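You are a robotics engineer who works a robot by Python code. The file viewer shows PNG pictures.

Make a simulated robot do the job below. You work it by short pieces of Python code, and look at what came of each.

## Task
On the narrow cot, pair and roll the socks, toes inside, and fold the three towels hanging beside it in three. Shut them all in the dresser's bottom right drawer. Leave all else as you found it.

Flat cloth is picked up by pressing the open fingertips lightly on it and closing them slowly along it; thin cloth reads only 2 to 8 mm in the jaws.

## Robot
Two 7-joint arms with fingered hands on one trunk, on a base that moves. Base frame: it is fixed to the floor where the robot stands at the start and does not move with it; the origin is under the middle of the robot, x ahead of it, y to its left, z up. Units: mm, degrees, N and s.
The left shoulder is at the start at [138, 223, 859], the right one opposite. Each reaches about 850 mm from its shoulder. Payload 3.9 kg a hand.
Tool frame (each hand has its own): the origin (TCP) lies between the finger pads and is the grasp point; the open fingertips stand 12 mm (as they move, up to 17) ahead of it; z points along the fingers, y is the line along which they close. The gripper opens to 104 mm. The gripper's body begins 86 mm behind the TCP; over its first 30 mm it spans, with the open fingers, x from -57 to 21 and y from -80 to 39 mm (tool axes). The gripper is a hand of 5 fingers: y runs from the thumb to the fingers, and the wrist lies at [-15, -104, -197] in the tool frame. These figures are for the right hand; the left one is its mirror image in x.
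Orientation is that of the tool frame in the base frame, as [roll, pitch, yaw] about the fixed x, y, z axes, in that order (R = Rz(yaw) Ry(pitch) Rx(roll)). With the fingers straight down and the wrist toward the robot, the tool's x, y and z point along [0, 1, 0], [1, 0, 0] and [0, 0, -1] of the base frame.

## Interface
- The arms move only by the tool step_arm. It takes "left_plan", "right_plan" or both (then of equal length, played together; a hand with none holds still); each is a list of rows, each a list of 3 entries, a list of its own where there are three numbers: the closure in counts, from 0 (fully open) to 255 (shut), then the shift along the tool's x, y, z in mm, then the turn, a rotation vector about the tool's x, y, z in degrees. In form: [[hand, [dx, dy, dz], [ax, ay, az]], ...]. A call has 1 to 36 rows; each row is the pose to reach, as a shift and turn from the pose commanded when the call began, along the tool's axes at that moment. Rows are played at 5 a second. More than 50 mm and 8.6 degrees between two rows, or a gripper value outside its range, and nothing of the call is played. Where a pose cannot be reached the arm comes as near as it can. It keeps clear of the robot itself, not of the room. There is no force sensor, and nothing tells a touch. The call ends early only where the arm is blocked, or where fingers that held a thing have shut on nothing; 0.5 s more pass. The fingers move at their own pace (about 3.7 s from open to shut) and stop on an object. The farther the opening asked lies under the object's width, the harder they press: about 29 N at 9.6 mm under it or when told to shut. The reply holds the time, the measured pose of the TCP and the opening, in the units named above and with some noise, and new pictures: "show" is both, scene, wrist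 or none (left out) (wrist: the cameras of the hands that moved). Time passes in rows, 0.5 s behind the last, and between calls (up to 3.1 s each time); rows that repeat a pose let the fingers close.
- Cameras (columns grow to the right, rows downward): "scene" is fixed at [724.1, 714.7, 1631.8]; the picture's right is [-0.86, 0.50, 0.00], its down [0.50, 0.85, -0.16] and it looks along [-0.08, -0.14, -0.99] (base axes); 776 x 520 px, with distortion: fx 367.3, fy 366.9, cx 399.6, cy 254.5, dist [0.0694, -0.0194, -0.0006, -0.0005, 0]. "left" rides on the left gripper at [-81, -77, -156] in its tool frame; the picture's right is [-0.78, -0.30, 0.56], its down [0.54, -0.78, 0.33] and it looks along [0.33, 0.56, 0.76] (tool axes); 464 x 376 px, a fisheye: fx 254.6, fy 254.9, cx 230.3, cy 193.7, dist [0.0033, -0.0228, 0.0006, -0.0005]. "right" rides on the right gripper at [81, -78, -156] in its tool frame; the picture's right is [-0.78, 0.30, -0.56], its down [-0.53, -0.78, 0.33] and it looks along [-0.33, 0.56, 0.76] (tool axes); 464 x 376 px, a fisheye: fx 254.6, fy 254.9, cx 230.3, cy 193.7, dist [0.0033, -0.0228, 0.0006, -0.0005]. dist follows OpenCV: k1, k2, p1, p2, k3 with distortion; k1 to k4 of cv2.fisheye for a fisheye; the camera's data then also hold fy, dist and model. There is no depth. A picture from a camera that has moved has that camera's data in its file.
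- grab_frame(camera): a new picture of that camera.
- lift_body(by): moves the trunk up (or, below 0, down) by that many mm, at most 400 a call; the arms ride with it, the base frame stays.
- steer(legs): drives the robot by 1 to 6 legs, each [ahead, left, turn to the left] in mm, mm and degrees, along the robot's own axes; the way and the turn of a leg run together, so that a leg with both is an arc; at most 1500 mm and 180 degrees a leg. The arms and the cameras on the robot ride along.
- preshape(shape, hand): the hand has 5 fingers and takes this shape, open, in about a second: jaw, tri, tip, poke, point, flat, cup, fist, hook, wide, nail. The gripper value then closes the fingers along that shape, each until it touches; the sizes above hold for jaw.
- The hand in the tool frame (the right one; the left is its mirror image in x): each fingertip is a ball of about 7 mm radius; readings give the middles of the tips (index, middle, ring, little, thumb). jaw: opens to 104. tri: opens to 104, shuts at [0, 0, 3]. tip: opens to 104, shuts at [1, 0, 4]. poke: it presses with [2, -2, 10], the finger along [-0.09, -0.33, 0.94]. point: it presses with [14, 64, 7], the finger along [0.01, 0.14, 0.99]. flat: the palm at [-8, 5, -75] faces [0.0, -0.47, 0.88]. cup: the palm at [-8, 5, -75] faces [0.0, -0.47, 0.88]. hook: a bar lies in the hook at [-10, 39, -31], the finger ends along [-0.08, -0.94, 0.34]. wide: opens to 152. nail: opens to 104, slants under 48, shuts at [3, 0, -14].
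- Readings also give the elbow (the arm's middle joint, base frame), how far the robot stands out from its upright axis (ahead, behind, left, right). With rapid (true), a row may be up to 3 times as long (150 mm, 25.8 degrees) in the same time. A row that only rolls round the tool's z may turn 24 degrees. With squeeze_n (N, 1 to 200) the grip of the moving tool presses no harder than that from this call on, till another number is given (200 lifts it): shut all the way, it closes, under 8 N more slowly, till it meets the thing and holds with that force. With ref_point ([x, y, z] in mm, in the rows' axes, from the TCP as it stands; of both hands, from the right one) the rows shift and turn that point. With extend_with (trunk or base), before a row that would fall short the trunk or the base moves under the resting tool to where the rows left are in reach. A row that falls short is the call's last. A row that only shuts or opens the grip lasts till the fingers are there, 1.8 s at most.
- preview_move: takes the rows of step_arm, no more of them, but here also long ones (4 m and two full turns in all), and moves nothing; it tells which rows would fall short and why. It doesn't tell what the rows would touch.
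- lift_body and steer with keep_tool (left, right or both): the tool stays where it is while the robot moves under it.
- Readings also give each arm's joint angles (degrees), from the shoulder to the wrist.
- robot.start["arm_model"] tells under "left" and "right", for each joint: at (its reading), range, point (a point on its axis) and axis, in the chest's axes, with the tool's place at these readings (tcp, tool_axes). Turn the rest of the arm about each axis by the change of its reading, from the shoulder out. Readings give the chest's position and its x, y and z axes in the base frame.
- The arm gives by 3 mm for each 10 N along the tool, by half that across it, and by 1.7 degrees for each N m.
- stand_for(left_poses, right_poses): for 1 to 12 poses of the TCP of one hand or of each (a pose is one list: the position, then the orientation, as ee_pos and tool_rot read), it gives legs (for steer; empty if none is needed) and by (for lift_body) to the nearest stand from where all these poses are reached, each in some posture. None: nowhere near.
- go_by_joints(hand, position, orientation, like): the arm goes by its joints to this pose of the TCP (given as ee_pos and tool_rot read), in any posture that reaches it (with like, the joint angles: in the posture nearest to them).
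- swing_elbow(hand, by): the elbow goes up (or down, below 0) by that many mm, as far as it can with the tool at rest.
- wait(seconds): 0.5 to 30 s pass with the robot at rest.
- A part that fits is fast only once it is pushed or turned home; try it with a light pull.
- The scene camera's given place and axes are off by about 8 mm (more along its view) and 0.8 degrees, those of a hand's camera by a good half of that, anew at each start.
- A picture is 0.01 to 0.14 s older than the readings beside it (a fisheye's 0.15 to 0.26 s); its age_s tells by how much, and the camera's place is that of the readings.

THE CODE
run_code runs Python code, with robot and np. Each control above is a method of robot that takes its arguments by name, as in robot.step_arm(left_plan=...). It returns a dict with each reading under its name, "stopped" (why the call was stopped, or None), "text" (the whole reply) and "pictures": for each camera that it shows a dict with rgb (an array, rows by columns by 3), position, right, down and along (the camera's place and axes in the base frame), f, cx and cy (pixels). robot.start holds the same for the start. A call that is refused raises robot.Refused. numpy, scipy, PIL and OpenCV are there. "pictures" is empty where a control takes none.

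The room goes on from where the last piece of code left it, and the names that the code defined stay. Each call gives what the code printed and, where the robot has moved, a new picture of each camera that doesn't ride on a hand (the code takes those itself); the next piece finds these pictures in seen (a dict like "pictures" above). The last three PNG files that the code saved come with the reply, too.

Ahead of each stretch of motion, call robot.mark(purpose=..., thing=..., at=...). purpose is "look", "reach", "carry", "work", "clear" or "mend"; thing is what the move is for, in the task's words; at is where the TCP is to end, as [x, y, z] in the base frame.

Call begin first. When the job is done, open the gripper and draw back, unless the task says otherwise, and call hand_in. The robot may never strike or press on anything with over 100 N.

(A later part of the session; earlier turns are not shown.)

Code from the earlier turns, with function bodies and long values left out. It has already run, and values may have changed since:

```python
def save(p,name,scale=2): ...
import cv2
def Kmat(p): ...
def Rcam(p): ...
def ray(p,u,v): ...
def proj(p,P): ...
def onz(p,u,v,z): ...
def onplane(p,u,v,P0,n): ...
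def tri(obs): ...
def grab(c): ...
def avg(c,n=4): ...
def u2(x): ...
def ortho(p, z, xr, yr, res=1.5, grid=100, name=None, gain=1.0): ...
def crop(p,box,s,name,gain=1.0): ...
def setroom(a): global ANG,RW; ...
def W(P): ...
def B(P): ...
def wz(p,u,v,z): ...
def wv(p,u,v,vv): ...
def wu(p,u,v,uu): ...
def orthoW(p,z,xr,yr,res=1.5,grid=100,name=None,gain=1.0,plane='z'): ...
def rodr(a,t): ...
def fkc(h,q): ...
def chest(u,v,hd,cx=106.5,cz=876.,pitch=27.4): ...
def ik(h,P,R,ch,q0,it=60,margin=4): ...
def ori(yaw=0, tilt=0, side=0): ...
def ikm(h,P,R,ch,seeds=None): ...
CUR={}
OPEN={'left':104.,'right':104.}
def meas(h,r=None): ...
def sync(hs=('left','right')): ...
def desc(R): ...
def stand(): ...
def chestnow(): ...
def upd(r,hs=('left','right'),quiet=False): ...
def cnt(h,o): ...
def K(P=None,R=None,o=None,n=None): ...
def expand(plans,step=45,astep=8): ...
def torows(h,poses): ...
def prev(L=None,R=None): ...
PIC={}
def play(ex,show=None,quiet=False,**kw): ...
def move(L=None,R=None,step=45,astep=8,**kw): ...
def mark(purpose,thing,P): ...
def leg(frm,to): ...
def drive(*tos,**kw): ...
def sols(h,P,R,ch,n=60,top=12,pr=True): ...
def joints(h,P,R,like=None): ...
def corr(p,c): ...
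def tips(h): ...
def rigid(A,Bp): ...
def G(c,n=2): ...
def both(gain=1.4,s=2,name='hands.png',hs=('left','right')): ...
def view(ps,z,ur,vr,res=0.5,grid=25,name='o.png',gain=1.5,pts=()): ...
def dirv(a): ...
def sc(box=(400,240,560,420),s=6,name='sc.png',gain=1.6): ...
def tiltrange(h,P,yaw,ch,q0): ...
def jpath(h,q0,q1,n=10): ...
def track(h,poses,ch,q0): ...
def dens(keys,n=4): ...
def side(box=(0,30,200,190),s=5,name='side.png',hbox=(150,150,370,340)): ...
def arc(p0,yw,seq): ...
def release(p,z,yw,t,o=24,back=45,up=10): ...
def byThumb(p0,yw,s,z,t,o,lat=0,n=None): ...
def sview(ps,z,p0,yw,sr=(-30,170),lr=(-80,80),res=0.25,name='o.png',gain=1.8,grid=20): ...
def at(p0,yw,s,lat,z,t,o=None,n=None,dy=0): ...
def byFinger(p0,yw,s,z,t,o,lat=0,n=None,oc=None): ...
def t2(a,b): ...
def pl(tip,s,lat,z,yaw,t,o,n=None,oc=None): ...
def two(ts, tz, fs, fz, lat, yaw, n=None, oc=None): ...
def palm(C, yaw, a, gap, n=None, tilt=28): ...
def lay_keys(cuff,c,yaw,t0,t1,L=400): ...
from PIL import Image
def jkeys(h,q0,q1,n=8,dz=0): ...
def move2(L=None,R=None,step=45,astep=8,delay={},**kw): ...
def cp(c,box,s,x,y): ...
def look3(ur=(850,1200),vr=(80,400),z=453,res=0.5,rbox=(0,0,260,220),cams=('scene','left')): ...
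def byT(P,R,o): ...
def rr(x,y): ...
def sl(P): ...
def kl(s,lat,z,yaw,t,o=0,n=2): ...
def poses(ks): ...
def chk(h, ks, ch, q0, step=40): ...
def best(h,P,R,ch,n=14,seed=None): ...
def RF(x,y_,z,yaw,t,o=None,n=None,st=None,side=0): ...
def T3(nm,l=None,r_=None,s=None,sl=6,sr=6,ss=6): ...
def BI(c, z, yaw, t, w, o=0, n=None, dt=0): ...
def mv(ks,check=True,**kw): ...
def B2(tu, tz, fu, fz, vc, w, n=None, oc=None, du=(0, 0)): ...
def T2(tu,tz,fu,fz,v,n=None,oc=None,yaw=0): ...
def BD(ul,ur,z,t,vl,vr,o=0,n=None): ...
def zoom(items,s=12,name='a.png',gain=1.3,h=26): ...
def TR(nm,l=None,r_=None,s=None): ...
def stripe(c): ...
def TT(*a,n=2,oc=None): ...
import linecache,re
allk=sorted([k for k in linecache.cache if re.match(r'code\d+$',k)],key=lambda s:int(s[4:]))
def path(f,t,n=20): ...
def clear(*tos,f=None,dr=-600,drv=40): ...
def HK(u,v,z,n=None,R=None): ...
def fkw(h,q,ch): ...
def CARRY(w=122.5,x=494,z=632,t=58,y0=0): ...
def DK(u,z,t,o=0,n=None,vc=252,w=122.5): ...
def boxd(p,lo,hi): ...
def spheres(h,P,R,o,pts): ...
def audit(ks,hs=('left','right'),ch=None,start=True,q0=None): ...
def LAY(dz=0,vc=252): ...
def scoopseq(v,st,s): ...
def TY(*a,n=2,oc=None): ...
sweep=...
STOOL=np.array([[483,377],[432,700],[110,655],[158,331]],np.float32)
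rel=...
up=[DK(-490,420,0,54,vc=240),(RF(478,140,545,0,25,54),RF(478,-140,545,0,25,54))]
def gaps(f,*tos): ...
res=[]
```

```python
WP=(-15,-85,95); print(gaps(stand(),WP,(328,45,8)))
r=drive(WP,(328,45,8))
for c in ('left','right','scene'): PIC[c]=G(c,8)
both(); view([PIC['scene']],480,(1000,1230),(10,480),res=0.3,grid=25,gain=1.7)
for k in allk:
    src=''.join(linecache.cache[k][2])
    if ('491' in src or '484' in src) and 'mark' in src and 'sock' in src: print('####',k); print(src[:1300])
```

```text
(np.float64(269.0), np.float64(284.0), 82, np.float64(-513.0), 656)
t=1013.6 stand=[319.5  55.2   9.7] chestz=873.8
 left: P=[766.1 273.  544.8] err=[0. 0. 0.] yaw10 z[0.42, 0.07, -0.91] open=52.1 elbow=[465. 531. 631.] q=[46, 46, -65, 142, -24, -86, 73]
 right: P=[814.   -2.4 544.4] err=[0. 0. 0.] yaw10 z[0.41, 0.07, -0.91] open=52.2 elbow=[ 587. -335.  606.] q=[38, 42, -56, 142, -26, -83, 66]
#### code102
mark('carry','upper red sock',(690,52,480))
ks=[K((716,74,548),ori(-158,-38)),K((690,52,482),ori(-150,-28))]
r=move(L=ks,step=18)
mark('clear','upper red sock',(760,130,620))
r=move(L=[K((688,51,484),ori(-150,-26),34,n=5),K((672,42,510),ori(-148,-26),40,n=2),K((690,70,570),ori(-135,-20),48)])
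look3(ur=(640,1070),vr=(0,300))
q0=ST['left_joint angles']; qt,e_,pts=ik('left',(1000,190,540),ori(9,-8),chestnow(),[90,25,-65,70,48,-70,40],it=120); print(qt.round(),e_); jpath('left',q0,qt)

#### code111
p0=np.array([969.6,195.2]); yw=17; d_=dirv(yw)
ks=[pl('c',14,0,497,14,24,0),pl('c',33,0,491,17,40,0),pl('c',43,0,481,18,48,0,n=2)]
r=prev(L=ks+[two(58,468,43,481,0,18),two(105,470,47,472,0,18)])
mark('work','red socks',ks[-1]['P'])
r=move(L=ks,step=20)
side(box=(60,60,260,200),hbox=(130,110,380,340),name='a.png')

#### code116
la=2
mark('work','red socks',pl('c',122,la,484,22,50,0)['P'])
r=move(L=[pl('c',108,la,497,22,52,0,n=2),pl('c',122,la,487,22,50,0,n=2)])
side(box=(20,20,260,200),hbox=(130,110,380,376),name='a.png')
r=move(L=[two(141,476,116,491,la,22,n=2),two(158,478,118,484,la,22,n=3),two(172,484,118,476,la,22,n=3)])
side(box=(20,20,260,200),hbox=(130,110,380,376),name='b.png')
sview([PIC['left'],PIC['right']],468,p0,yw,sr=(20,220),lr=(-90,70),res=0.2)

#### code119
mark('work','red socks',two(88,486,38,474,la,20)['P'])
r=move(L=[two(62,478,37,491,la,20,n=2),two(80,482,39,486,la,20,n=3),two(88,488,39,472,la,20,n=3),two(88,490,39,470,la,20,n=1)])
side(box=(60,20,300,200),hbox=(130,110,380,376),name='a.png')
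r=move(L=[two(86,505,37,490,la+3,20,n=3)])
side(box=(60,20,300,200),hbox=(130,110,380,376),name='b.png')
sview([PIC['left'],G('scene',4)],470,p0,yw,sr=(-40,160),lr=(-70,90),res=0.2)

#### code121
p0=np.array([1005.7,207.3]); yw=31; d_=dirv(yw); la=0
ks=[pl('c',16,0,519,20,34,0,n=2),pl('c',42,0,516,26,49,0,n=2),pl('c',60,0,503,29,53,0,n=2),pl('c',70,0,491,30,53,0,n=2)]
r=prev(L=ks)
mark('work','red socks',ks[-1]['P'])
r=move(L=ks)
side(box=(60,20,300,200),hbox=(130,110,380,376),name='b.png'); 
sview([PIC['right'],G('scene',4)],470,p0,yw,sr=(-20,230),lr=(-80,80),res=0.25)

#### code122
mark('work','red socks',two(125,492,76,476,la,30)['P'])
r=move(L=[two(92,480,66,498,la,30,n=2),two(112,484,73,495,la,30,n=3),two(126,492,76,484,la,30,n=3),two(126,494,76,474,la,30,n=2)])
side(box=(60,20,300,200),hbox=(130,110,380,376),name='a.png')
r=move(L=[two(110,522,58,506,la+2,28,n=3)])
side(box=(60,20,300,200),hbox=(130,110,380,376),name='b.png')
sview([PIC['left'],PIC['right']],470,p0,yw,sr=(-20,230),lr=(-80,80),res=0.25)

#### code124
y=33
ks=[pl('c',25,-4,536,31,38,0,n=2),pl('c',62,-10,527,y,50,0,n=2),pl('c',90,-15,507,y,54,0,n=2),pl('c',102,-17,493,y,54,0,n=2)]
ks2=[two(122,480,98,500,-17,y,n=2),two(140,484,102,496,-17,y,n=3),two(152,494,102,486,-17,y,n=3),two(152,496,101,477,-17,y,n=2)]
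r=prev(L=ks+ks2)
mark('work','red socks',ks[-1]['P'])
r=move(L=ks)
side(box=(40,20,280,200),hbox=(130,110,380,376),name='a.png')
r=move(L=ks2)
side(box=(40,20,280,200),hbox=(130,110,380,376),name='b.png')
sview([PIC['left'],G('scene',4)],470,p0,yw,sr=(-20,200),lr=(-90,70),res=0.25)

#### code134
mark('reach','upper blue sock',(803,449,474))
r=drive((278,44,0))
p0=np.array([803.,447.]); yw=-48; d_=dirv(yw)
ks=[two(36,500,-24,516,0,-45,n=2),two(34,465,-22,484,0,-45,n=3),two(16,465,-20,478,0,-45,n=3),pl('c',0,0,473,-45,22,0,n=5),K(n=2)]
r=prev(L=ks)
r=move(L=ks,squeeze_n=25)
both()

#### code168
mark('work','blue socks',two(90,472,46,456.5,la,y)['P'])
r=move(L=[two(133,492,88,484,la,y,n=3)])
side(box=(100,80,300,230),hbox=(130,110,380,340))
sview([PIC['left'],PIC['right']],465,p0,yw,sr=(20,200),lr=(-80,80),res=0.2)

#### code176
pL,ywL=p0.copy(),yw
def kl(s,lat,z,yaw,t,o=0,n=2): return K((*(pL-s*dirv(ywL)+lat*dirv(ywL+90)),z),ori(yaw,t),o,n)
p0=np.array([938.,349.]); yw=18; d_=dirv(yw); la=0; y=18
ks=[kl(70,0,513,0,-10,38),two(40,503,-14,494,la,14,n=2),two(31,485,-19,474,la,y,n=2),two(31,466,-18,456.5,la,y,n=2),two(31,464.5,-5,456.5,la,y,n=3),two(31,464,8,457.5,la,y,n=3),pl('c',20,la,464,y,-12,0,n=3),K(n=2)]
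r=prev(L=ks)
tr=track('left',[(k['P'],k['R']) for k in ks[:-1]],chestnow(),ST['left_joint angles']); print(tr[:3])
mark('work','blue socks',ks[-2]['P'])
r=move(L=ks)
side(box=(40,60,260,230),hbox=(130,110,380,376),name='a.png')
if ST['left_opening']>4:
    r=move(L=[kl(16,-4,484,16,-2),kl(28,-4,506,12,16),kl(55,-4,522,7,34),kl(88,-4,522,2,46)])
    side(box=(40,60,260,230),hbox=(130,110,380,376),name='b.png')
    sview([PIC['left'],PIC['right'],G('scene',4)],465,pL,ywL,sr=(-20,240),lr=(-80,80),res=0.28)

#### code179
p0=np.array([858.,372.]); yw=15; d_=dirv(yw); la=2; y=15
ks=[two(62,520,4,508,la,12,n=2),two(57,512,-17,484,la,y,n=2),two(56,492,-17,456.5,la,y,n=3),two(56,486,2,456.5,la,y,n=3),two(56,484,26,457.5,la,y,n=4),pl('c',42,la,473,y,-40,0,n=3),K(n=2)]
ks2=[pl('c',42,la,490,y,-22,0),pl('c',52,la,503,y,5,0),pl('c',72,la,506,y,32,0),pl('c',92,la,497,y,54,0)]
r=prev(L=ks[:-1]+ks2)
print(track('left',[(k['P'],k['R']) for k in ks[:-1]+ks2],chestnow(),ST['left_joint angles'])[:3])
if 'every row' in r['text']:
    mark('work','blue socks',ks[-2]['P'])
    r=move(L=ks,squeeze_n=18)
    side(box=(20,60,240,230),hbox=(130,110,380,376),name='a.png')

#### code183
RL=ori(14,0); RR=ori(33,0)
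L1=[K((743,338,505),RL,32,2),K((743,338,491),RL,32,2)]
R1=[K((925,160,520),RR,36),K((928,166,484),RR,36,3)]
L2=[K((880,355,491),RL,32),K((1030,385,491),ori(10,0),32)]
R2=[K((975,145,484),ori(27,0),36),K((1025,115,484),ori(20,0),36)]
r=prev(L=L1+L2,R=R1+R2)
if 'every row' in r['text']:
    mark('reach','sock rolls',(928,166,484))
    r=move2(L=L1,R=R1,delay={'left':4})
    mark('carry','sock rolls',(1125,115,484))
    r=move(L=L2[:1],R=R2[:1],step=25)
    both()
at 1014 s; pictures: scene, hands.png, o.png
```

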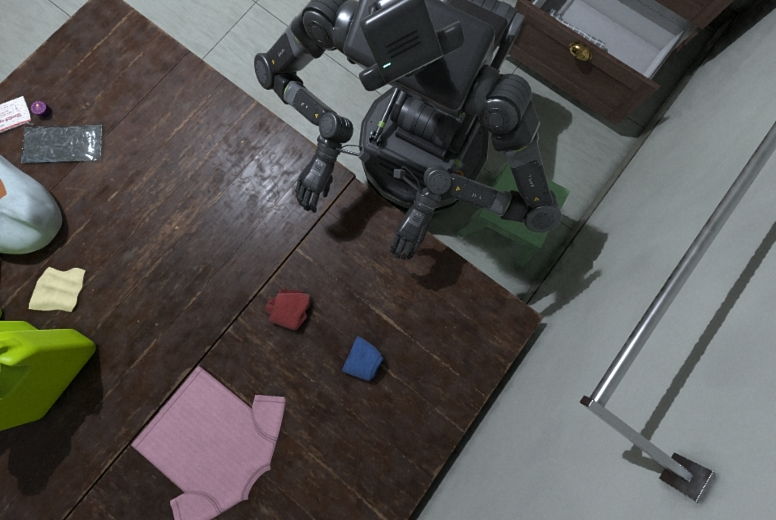

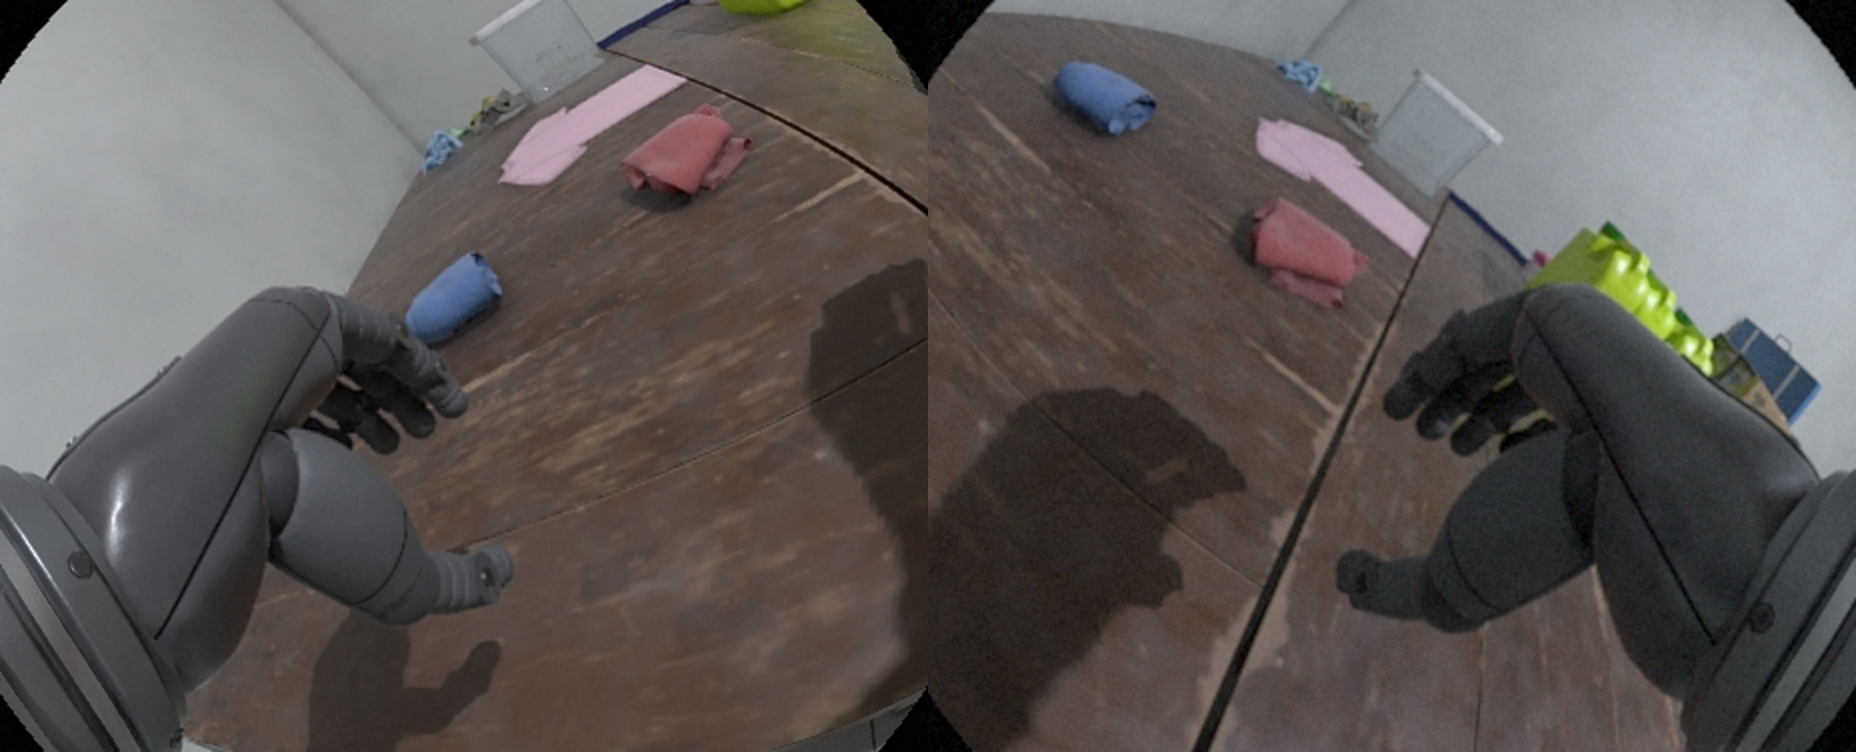

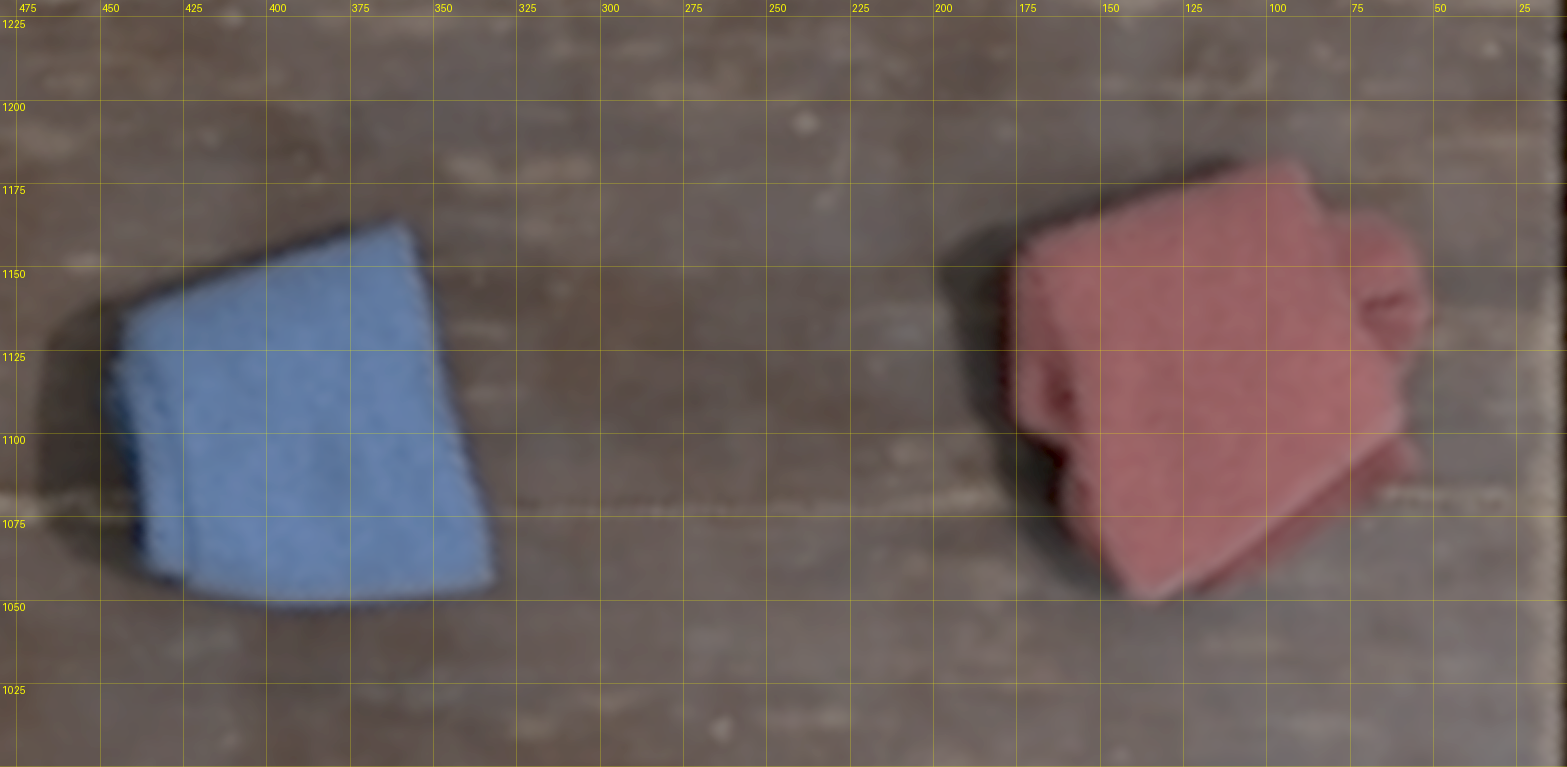

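```python
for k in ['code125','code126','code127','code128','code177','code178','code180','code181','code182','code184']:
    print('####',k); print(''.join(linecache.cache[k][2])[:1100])
zoom([('left',(226,148)),('right',(88,49))],s=13,h=32,name='a.png',gain=1.5)
zoom([('left',(343,76)),('right',(190,126))],s=11,h=38,name='b.png',gain=1.5)
```

```text
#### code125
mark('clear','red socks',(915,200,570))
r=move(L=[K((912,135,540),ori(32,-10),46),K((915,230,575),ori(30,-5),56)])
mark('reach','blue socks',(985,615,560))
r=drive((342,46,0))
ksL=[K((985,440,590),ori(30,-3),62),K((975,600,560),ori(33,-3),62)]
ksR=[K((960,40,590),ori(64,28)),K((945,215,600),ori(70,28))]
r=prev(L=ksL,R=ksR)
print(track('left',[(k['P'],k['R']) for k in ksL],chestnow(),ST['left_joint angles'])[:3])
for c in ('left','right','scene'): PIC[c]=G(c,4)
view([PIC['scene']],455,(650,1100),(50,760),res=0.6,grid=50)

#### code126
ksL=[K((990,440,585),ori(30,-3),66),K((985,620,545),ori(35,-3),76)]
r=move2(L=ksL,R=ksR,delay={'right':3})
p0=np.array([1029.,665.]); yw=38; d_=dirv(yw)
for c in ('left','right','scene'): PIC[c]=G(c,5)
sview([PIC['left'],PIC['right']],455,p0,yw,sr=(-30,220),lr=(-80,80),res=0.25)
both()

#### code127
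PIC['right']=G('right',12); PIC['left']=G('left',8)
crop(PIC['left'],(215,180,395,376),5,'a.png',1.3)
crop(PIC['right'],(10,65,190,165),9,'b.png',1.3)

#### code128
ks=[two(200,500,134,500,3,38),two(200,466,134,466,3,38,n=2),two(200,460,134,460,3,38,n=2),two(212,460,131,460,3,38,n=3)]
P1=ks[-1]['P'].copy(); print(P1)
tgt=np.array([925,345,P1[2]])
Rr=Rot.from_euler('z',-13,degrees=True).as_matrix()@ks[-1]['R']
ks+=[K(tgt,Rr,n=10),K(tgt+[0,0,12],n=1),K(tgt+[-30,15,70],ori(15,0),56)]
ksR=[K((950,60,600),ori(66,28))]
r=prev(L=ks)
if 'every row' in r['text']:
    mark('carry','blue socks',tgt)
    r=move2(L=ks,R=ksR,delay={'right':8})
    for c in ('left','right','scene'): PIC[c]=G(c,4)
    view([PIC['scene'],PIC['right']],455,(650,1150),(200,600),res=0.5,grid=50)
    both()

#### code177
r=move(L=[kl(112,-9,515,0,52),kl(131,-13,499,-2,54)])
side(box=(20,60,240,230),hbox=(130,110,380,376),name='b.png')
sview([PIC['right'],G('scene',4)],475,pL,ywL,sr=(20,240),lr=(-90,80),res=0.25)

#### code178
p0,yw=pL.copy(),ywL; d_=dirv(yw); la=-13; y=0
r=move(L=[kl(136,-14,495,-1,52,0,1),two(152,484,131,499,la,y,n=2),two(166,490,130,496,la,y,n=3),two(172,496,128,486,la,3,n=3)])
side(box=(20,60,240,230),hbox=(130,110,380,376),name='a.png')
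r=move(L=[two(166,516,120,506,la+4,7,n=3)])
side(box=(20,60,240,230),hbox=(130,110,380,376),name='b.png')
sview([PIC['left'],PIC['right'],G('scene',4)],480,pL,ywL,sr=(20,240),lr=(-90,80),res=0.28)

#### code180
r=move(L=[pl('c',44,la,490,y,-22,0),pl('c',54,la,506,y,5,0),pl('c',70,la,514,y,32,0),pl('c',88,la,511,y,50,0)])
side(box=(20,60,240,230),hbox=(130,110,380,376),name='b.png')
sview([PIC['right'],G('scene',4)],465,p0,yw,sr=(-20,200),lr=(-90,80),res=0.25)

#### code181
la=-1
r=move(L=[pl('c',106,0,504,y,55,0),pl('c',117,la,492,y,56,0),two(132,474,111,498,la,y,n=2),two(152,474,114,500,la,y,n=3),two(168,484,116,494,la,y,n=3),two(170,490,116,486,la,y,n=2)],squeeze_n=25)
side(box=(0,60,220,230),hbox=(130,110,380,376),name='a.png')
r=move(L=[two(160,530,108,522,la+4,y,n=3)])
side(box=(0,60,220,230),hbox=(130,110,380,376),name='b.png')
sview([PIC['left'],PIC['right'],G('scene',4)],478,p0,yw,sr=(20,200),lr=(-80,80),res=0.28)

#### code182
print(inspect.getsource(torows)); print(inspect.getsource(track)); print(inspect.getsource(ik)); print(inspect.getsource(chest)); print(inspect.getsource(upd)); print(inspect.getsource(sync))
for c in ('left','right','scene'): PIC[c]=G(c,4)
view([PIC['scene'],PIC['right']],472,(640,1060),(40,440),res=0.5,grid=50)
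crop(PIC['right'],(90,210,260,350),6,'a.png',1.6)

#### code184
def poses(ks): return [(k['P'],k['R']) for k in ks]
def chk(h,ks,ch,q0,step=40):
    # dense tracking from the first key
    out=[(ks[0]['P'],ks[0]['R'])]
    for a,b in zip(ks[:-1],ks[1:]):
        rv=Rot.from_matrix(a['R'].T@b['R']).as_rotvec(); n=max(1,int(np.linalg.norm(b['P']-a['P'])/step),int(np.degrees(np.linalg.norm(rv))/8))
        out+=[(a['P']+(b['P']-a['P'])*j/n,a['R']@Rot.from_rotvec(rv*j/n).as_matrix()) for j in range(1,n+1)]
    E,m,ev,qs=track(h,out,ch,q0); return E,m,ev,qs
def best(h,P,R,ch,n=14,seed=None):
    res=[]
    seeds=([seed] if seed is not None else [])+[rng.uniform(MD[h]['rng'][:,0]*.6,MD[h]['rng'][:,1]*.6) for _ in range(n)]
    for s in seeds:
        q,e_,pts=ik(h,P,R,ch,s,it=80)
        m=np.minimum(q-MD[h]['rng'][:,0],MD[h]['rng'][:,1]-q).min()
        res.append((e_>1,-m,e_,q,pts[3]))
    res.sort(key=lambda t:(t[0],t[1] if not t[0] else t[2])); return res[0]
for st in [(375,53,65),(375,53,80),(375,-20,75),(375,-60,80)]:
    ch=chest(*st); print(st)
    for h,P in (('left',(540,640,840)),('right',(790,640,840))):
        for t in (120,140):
at 1014 s; pictures: a.png, b.png
```

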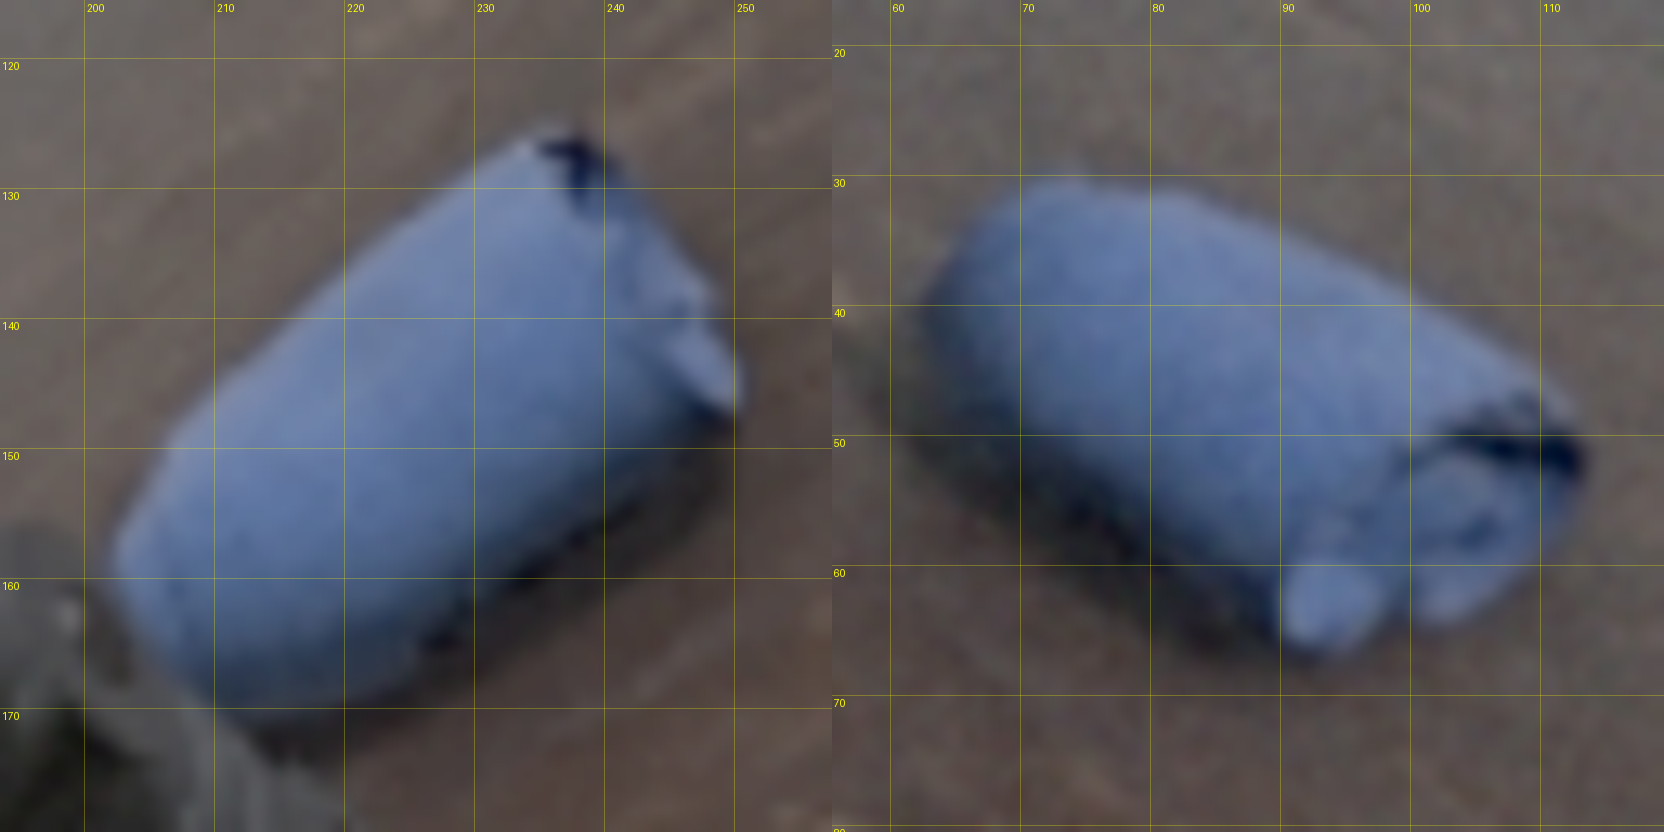

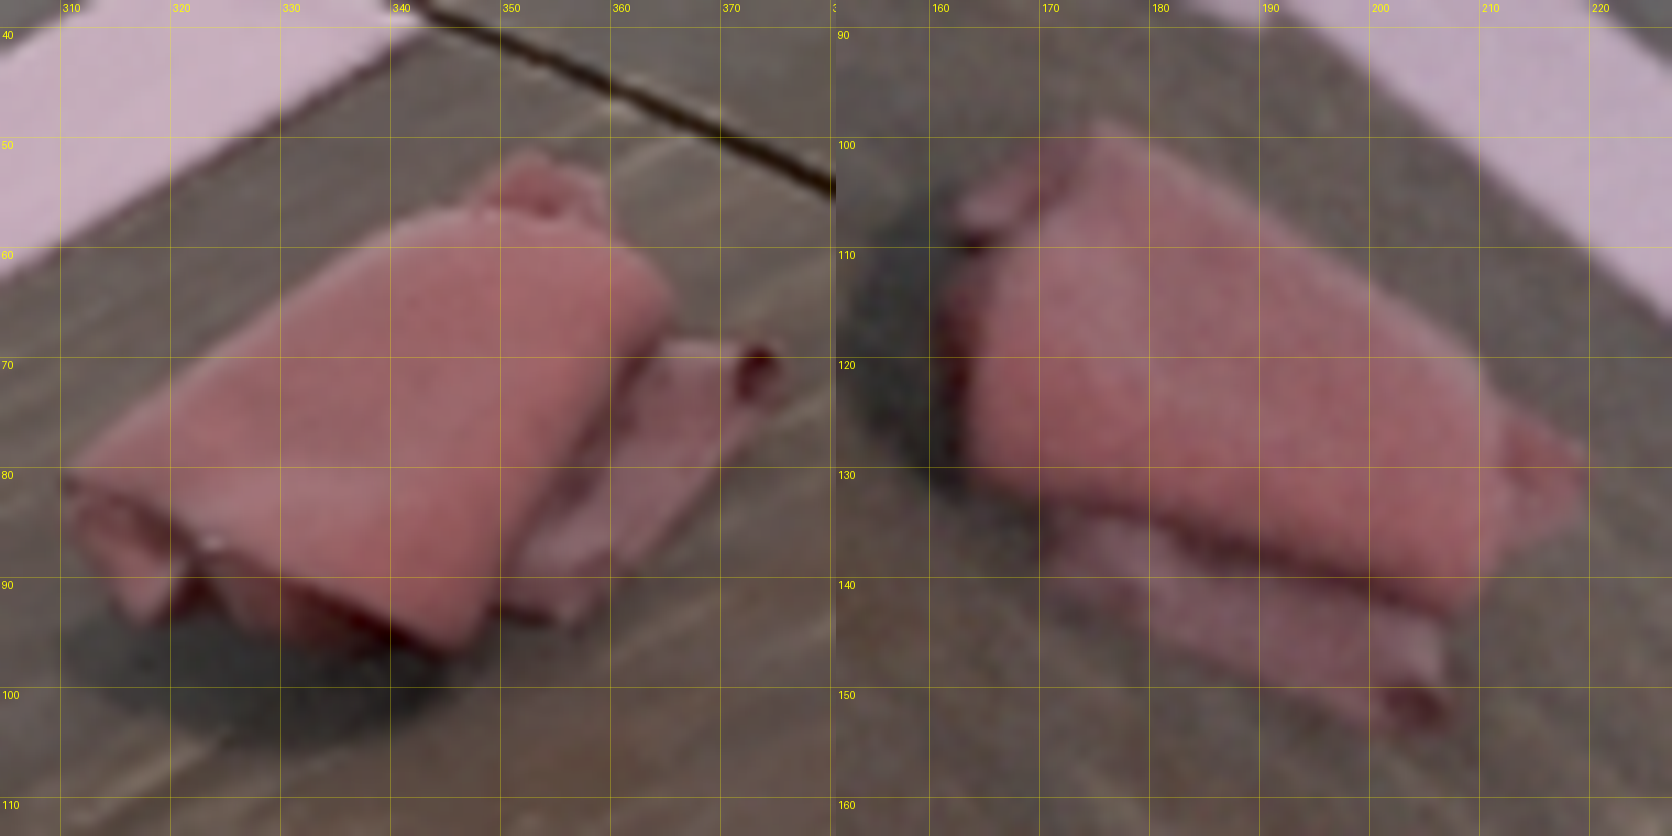

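```python
RL_,RR_=ori(10,1),ori(22,1)
A=[(K((1060,380,540),ori(10,12),34),K((1075,100,535),ori(20,12),38)),(K((1102,390,510),RL_,32),K((1121,116,503),RR_,36)),(K((1102,390,491),RL_,32,2),K((1121,116,484),RR_,36,2))]
Bk=[(K((880,350,491),ori(6,1),32),K((895,78,484),ori(16,1),36))]
r=prev(L=[k[0] for k in A+Bk],R=[k[1] for k in A+Bk])
if 'every row' in r['text']:
    mark('reach','sock rolls',A[-1][1]['P'])
    r=mv(A,check=False)
    both(name='a.png')
    mark('carry','sock rolls',Bk[-1][1]['P'])
    r=mv([(K((1050,380,491),ori(9,1),32),K((1068,107,484),ori(20.5,1),36))],check=False,step=18)
    both(name='b.png')
```

```text
every row is in reach
left fingertips at the last pose, as now bent (base frame): [[716.0, 666.0, 488.0], [708.0, 681.0, 488.0], [700.0, 696.0, 492.0], [695.0, 710.0, 504.0], [653.0, 639.0, 488.0]]
right fingertips at the last pose, as now bent (base frame): [[822.0, 434.0, 481.0], [834.0, 421.0, 481.0], [843.0, 408.0, 485.0], [855.0, 397.0, 497.0], [773.0, 387.0, 481.0]]
t=1017.1 stand=[319.2  55.4   9.8] chestz=873.5
 left: P=[1101.9  390.1  491.3] err=[-0.1  0.1  0.3] yaw10 z[0.02, 0.0, -1.0] open=24.1 elbow=[690. 425. 718.] q=[90, 17, -56, 45, 38, -52, 27]
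 right: P=[1121.   116.2  484.6] err=[-0.   0.2  0.6] yaw22 z[0.02, 0.0, -1.0] open=36.6 elbow=[ 782. -123.  694.] q=[86, 8, -52, 49, 32, -54, 22]
t=1018.4 stand=[319.3  55.3   9.8] chestz=873.6
 left: P=[1048.9  380.   490.8] err=[-1.1  0.  -0.2] yaw9 z[0.02, 0.0, -1.0] open=31.1 elbow=[649. 472. 696.] q=[83, 27, -57, 67, 35, -59, 36]
 right: P=[1067.8  106.6  484.2] err=[-0.2 -0.4  0.2] yaw21 z[0.02, 0.0, -1.0] open=37.1 elbow=[ 762. -169.  665.] q=[79, 15, -54, 70, 27, -63, 33]
at 1018 s; pictures: scene, a.png, b.png
```

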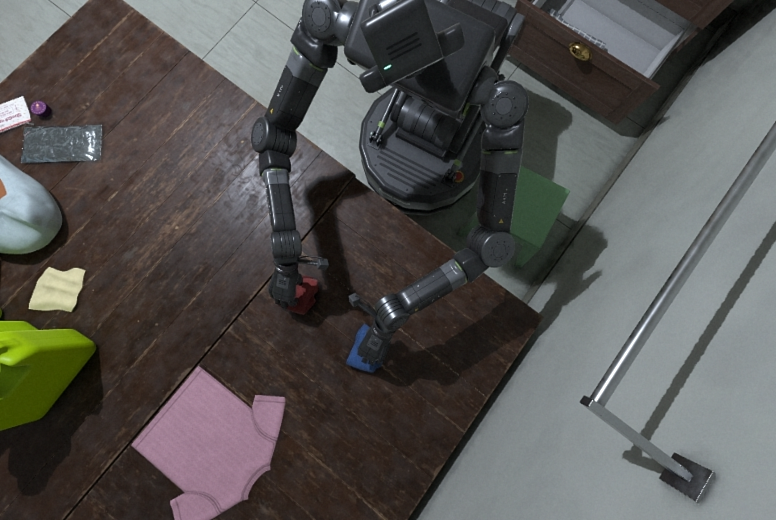

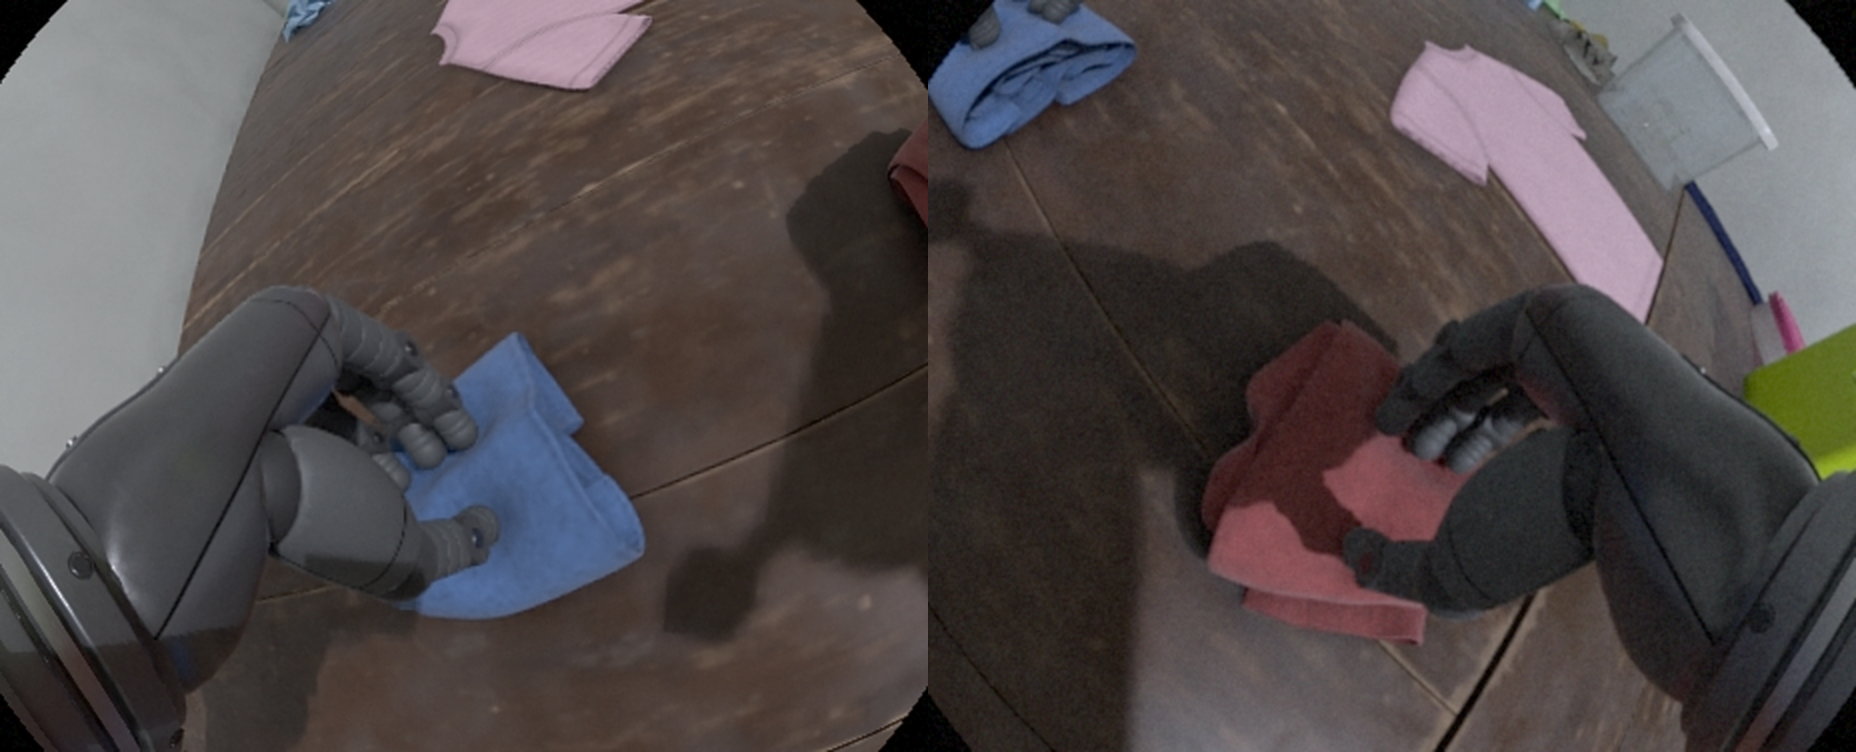

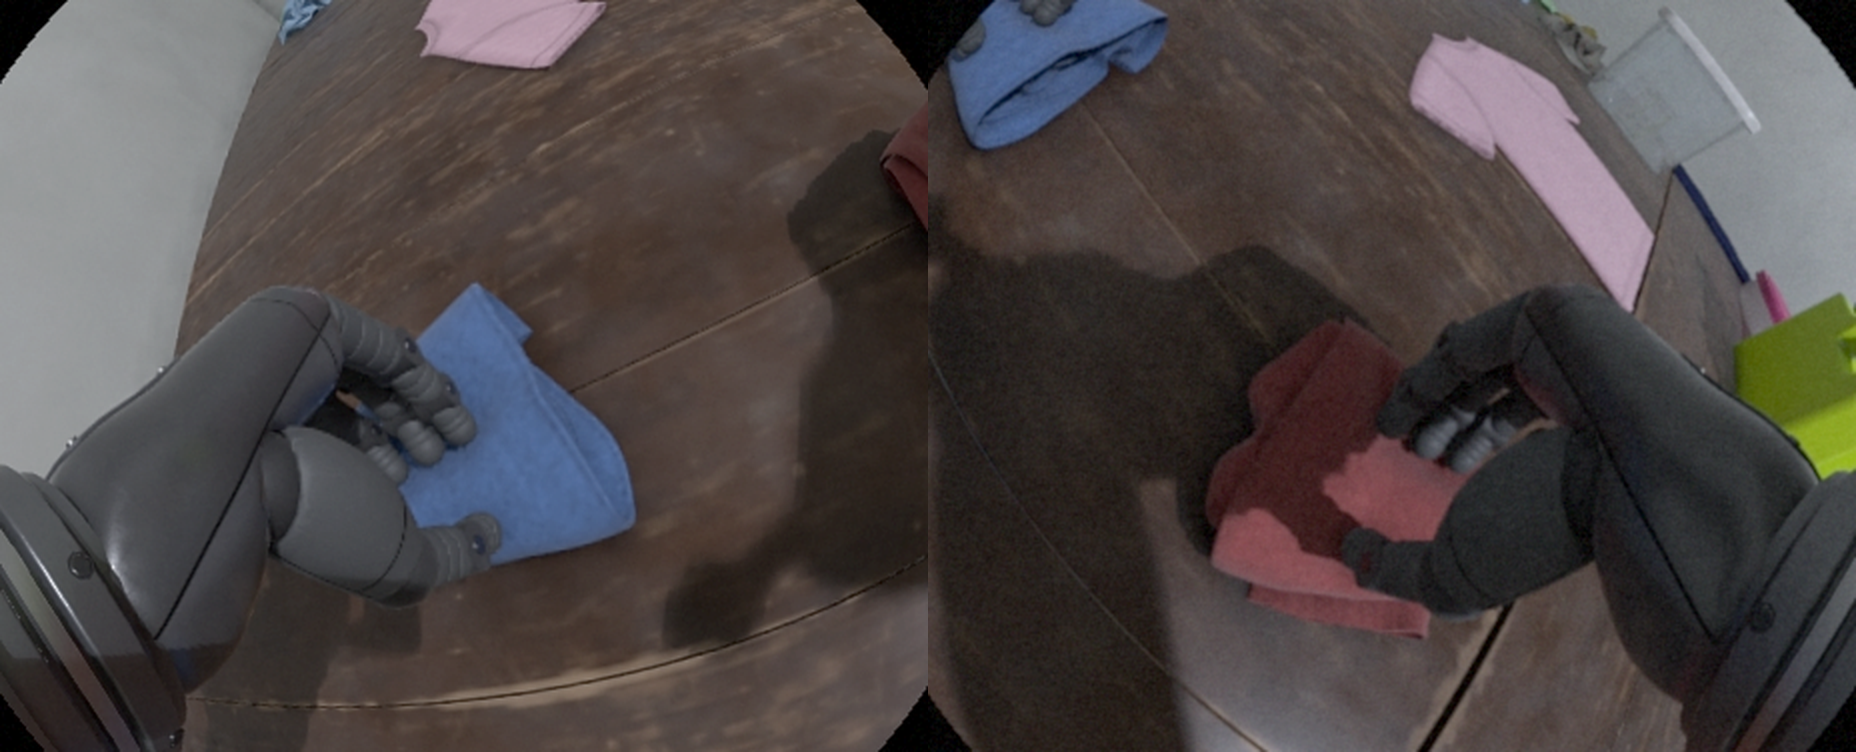

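```python
import linecache
both(1.5)
PIC['scene']=G('scene',4)
view([PIC['scene']],470,(800,1250),(-50,550),0.6,50,'o.png',1.6)
Image.fromarray(PIC['scene']['rgb']).resize((1552,1040),Image.LANCZOS).save('s.png')
print(CUR['left'][0],CUR['right'][0],OPEN,stand())
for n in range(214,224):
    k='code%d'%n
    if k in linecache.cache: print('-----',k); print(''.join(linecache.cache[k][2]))
```

```text
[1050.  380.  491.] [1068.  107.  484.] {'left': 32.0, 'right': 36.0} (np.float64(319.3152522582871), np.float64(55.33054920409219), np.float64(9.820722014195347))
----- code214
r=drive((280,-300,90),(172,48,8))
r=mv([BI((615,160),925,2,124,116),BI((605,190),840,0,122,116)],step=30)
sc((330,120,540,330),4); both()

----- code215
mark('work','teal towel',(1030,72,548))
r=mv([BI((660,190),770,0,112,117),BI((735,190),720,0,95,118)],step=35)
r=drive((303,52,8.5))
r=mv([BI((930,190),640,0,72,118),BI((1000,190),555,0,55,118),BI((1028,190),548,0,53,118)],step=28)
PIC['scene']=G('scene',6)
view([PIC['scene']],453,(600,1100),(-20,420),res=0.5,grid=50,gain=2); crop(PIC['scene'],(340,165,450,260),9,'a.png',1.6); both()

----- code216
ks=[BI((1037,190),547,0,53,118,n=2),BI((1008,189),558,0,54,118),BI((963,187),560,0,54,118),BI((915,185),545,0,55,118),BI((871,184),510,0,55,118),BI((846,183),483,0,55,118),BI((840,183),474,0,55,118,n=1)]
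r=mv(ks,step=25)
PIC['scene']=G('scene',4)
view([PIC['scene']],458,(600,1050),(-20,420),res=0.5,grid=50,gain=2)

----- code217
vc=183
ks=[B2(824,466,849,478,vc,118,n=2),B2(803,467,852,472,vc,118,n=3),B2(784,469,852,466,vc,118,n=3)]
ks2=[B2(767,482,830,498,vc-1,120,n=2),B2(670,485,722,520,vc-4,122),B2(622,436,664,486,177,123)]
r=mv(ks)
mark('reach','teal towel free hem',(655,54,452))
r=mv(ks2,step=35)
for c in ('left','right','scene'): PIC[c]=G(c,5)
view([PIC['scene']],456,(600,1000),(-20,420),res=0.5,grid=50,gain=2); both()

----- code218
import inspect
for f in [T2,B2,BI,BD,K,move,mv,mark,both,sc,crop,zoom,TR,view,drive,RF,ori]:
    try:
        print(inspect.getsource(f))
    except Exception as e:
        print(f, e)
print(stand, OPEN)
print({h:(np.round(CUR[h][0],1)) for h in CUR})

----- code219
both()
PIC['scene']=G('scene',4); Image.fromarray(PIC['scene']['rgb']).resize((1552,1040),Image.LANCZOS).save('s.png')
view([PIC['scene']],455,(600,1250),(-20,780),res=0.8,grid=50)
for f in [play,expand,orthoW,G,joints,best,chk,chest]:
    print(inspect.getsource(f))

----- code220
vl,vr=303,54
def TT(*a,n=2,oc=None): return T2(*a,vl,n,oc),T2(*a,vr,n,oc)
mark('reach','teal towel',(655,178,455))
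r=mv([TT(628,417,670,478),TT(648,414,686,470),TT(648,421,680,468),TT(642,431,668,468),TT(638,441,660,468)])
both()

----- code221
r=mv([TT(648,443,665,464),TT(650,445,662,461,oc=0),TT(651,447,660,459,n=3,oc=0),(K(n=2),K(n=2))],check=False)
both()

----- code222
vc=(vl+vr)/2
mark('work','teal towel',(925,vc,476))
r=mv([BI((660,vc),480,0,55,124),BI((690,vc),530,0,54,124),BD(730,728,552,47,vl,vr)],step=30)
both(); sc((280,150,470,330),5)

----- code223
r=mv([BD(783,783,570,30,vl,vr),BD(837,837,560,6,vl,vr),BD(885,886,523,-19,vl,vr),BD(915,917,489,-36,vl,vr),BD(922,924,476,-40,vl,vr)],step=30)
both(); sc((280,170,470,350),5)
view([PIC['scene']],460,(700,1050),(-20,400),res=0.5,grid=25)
at 1018 s; pictures: hands.png, o.png, s.png
```

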